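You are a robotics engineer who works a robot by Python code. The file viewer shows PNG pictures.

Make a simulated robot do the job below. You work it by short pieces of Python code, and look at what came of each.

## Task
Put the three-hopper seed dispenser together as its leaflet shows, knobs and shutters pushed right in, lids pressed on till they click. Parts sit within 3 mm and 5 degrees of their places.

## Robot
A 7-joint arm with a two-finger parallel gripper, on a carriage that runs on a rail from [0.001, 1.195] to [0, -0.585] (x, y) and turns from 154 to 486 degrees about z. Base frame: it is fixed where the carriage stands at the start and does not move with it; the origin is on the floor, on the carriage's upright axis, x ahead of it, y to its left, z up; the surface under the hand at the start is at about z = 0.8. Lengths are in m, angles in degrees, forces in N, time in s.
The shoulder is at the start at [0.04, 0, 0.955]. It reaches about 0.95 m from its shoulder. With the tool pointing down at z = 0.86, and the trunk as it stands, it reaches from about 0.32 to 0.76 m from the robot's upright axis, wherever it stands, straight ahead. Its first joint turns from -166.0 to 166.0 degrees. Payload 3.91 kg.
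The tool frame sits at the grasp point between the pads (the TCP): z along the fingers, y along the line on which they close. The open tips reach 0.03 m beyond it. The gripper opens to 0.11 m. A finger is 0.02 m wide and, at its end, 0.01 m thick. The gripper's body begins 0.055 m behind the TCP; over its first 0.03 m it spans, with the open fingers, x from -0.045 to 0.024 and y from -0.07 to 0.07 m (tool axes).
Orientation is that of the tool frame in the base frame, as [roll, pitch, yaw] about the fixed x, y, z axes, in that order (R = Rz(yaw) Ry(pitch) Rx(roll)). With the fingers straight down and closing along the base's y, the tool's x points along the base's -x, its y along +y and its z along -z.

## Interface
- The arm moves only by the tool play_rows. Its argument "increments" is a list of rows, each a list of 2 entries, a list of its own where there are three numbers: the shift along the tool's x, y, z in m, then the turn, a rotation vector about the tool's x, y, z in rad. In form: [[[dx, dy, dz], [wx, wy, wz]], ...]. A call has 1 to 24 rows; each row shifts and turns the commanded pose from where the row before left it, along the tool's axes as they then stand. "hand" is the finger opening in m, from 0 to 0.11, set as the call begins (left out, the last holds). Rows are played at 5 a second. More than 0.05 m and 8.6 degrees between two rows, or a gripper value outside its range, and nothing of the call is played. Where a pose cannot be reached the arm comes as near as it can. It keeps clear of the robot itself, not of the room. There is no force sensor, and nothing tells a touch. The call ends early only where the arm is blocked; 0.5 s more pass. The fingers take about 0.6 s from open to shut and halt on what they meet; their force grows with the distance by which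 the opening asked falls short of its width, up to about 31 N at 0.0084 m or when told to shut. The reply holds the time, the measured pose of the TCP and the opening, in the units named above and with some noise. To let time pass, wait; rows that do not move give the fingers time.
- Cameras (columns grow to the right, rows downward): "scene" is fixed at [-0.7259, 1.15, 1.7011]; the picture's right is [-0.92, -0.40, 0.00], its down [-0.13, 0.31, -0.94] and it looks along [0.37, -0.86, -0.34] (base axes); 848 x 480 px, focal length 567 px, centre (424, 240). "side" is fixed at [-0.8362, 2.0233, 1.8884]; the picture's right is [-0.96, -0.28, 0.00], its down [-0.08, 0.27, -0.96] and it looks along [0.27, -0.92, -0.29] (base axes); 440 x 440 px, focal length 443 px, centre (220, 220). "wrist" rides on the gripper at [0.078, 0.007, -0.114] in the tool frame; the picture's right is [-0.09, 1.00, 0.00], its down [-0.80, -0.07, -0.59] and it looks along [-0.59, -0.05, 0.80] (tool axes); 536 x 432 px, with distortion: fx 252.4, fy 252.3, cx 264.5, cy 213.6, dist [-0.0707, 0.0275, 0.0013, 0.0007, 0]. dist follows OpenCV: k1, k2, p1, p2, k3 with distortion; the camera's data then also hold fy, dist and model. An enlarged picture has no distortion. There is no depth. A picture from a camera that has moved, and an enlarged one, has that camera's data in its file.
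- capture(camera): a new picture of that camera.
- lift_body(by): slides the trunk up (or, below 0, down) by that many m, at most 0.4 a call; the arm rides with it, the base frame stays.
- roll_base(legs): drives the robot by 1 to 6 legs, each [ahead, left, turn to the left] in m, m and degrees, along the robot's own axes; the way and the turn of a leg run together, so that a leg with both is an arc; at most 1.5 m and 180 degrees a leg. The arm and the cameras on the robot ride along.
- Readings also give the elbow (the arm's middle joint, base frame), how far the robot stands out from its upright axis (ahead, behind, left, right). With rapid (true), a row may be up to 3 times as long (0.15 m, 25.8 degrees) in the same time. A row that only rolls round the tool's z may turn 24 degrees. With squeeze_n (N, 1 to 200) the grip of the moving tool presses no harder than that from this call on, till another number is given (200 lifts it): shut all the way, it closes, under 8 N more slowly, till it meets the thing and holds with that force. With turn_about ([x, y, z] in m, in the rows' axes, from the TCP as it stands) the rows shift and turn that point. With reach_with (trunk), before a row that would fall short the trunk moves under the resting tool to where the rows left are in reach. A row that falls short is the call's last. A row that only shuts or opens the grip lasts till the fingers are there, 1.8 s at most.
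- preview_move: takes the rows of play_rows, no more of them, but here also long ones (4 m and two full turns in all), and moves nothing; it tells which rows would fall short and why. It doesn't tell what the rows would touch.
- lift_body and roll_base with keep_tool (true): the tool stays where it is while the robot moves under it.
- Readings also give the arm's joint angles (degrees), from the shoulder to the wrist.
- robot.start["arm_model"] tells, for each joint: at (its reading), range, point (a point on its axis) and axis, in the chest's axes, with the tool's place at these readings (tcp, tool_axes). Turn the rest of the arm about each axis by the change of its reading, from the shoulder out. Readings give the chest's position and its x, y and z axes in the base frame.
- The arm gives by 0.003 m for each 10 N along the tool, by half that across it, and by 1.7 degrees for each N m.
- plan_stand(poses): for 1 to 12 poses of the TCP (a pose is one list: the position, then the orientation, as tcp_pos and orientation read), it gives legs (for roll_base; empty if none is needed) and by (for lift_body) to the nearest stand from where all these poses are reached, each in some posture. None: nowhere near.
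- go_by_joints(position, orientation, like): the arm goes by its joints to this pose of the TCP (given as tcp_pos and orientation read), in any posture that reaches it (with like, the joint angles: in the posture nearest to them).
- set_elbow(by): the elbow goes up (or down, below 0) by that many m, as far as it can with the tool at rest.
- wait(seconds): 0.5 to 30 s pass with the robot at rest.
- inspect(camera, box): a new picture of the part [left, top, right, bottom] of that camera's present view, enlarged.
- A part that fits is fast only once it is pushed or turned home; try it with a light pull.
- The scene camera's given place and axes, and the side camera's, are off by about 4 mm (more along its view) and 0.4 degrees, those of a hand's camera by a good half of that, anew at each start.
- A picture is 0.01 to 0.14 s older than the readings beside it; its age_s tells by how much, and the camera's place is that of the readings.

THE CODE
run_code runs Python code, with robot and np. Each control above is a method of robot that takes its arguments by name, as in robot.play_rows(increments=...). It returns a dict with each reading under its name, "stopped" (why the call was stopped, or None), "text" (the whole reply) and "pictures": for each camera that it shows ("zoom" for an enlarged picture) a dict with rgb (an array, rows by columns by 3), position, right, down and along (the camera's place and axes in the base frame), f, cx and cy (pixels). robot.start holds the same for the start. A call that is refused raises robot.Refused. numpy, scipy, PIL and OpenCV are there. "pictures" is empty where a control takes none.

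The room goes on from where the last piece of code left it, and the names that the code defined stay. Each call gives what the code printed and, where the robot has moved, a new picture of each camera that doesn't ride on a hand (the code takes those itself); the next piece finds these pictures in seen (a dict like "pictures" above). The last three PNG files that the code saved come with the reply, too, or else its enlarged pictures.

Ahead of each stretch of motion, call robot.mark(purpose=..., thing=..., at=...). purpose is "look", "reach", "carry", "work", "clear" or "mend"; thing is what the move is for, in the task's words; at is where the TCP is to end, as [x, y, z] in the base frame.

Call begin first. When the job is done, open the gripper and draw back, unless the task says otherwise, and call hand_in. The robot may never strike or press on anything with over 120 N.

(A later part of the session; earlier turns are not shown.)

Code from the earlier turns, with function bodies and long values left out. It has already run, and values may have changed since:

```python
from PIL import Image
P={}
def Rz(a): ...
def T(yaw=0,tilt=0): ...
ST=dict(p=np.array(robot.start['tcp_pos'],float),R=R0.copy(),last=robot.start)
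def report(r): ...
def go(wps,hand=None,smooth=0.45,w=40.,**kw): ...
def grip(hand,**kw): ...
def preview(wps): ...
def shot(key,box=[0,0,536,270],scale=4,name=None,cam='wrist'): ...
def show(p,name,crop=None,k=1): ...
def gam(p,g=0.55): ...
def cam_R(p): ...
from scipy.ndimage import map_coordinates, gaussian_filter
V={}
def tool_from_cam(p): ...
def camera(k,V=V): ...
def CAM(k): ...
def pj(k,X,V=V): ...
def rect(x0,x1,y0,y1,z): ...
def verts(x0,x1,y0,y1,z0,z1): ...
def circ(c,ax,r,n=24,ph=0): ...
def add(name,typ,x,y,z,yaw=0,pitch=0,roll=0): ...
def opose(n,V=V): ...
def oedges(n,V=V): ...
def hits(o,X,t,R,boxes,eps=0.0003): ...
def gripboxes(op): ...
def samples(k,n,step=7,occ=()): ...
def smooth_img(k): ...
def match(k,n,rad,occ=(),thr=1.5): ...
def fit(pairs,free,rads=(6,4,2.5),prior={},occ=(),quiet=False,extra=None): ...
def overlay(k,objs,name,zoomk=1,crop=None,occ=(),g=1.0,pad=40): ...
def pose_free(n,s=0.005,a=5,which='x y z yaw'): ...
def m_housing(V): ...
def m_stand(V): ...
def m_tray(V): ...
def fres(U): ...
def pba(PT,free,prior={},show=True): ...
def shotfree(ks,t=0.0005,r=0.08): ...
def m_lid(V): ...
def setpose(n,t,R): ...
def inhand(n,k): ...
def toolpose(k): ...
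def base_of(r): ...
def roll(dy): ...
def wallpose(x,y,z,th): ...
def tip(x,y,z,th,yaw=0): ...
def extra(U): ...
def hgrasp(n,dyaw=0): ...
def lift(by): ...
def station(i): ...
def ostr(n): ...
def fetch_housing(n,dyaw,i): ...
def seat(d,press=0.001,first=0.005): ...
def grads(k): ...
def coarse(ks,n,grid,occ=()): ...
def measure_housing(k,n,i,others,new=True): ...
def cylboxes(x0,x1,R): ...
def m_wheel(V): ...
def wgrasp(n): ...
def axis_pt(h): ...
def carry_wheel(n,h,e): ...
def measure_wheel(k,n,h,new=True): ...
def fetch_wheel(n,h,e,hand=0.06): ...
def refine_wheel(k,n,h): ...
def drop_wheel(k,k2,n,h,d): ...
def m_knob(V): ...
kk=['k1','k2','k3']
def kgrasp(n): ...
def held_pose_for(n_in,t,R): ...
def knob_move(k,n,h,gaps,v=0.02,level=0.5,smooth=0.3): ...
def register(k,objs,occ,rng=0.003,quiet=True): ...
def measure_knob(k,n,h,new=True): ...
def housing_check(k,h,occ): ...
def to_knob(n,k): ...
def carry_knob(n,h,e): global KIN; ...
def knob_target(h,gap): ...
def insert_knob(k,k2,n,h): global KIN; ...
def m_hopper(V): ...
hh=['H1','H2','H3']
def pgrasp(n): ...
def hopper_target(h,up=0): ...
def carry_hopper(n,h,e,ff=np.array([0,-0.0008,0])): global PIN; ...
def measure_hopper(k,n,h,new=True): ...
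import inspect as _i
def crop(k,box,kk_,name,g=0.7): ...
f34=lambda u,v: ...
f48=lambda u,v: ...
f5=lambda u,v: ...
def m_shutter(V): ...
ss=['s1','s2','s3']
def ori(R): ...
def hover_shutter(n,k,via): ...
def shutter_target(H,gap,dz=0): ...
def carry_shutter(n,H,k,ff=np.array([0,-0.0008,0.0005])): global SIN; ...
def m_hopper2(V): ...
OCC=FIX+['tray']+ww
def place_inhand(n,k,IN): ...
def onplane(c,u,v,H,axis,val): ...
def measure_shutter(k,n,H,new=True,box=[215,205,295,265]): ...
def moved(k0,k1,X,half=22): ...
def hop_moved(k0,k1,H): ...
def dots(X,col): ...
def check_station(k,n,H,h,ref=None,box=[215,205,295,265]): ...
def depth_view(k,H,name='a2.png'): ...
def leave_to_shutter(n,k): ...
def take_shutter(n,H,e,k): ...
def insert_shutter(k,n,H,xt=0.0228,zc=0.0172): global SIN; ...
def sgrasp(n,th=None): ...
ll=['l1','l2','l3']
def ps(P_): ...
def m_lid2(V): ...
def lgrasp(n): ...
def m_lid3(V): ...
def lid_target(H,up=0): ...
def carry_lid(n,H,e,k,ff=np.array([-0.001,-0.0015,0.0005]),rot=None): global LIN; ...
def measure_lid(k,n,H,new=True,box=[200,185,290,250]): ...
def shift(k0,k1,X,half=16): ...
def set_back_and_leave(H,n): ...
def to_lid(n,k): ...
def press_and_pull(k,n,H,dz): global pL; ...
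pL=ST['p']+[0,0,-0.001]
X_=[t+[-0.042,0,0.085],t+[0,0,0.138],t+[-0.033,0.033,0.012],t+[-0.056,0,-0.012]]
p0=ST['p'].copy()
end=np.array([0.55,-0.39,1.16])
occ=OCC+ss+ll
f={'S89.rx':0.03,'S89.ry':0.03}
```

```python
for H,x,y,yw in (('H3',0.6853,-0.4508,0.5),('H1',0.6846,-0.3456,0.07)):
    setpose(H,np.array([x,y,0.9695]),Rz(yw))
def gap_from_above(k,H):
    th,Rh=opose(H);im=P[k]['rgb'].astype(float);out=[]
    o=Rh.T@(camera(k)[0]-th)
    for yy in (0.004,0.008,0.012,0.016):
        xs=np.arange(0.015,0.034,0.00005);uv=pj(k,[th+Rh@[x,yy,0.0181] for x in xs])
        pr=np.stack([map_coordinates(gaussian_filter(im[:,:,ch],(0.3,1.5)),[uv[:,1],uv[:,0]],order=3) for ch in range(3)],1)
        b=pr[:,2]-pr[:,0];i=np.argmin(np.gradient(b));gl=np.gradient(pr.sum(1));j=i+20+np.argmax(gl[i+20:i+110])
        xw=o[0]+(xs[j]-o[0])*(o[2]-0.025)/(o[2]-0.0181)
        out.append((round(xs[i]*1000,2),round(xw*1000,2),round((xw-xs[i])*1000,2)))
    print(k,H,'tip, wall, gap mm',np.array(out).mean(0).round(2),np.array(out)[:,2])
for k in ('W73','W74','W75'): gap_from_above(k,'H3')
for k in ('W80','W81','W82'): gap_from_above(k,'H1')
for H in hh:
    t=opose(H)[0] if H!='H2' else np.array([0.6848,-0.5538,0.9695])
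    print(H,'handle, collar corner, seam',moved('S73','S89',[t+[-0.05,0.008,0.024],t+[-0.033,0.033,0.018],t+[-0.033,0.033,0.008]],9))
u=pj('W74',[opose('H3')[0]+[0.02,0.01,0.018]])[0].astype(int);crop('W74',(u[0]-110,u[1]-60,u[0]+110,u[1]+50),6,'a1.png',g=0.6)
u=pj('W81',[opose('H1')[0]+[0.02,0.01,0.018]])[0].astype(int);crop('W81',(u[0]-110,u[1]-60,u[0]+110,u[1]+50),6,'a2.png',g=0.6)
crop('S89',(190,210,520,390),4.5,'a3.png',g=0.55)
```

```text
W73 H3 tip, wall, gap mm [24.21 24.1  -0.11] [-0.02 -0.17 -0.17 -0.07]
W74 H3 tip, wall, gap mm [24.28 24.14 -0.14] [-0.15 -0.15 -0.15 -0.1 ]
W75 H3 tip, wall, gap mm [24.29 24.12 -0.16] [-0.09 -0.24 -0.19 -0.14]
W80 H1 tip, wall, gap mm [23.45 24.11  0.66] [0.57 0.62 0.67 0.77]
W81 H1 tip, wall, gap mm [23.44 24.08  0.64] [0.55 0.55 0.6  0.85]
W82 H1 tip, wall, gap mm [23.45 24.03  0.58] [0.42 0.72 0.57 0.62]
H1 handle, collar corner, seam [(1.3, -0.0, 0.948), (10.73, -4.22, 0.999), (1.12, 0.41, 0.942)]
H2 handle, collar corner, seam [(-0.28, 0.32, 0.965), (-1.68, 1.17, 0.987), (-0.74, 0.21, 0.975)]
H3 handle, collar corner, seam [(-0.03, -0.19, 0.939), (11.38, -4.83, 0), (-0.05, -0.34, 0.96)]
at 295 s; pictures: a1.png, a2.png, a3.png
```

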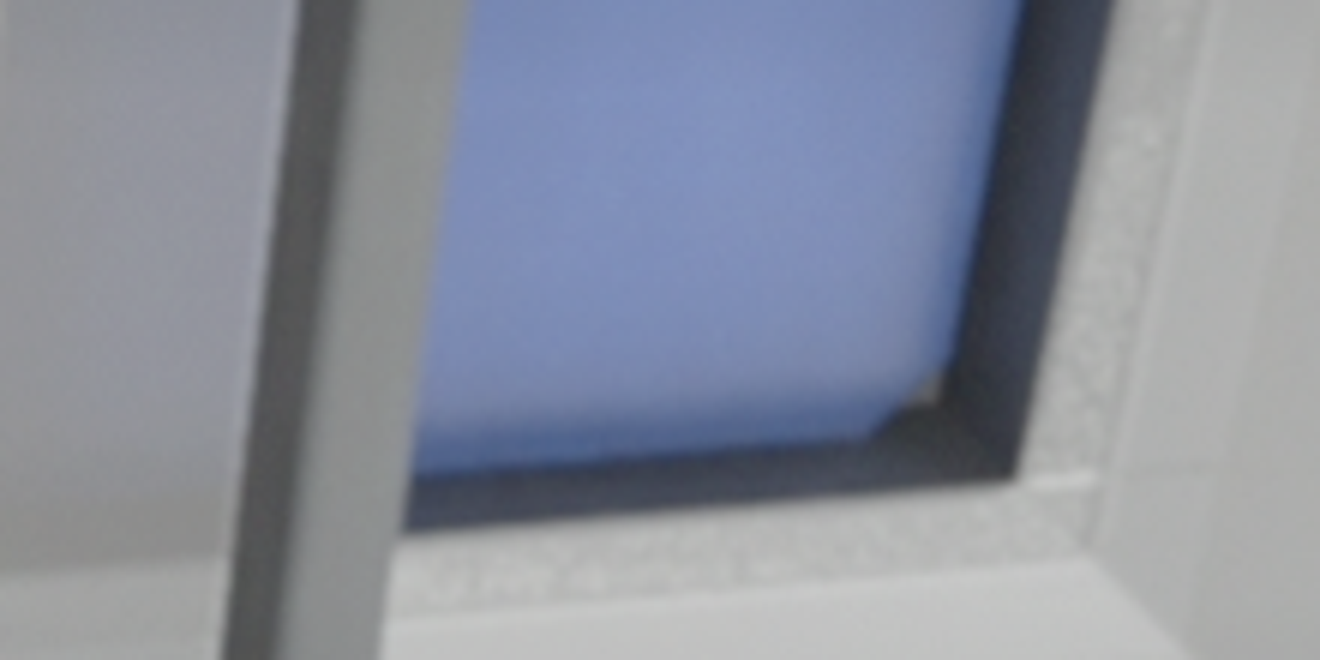

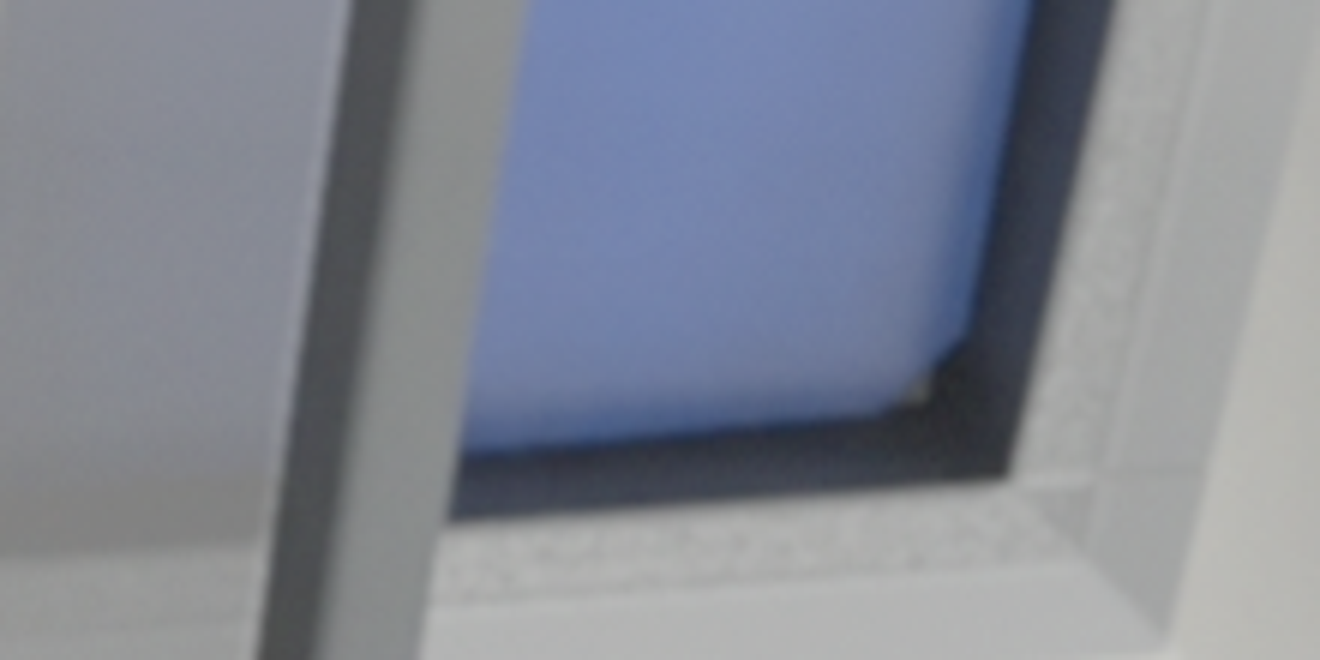

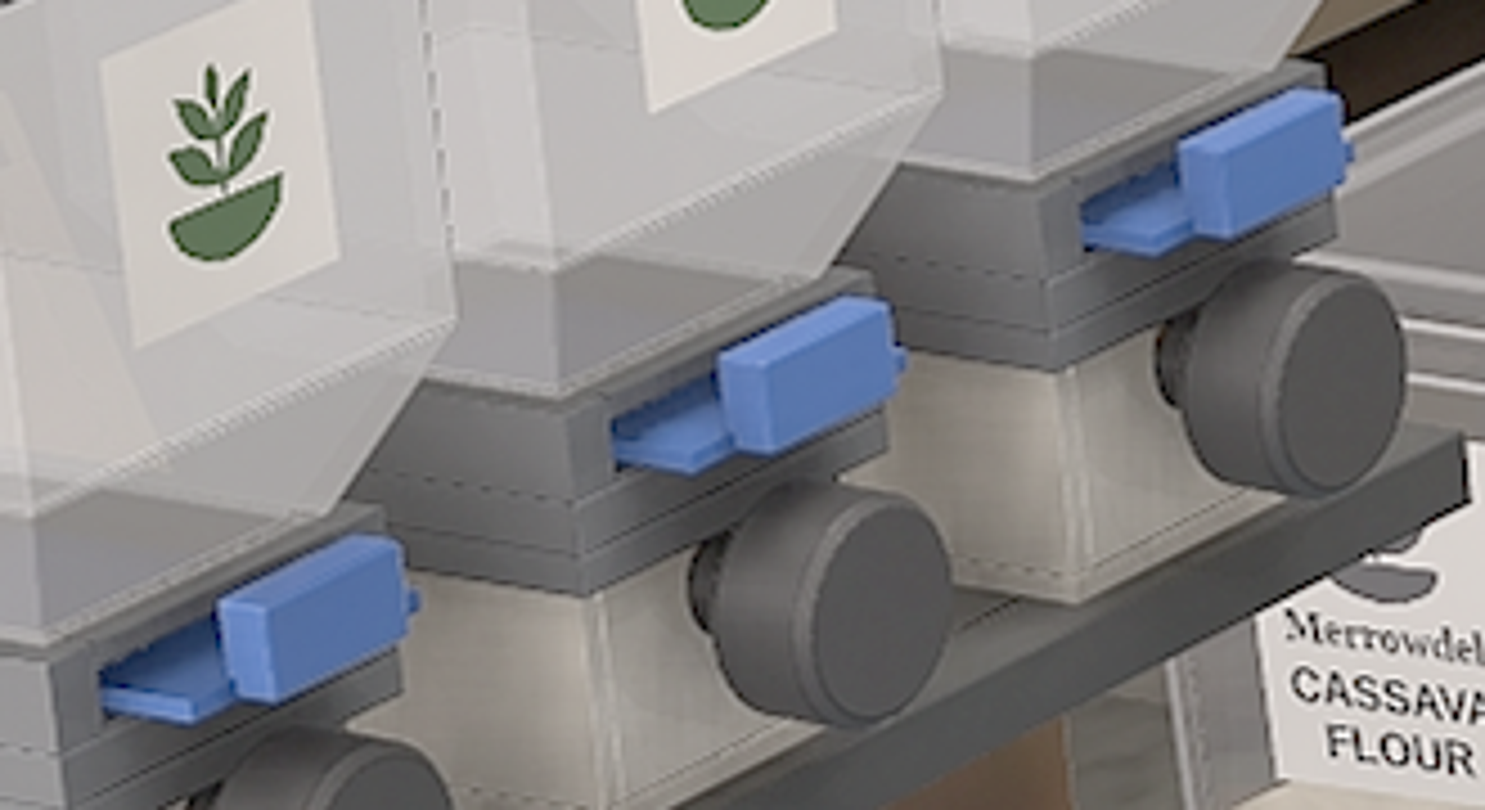

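Request:
hand_in()

```text
Handed in.
```

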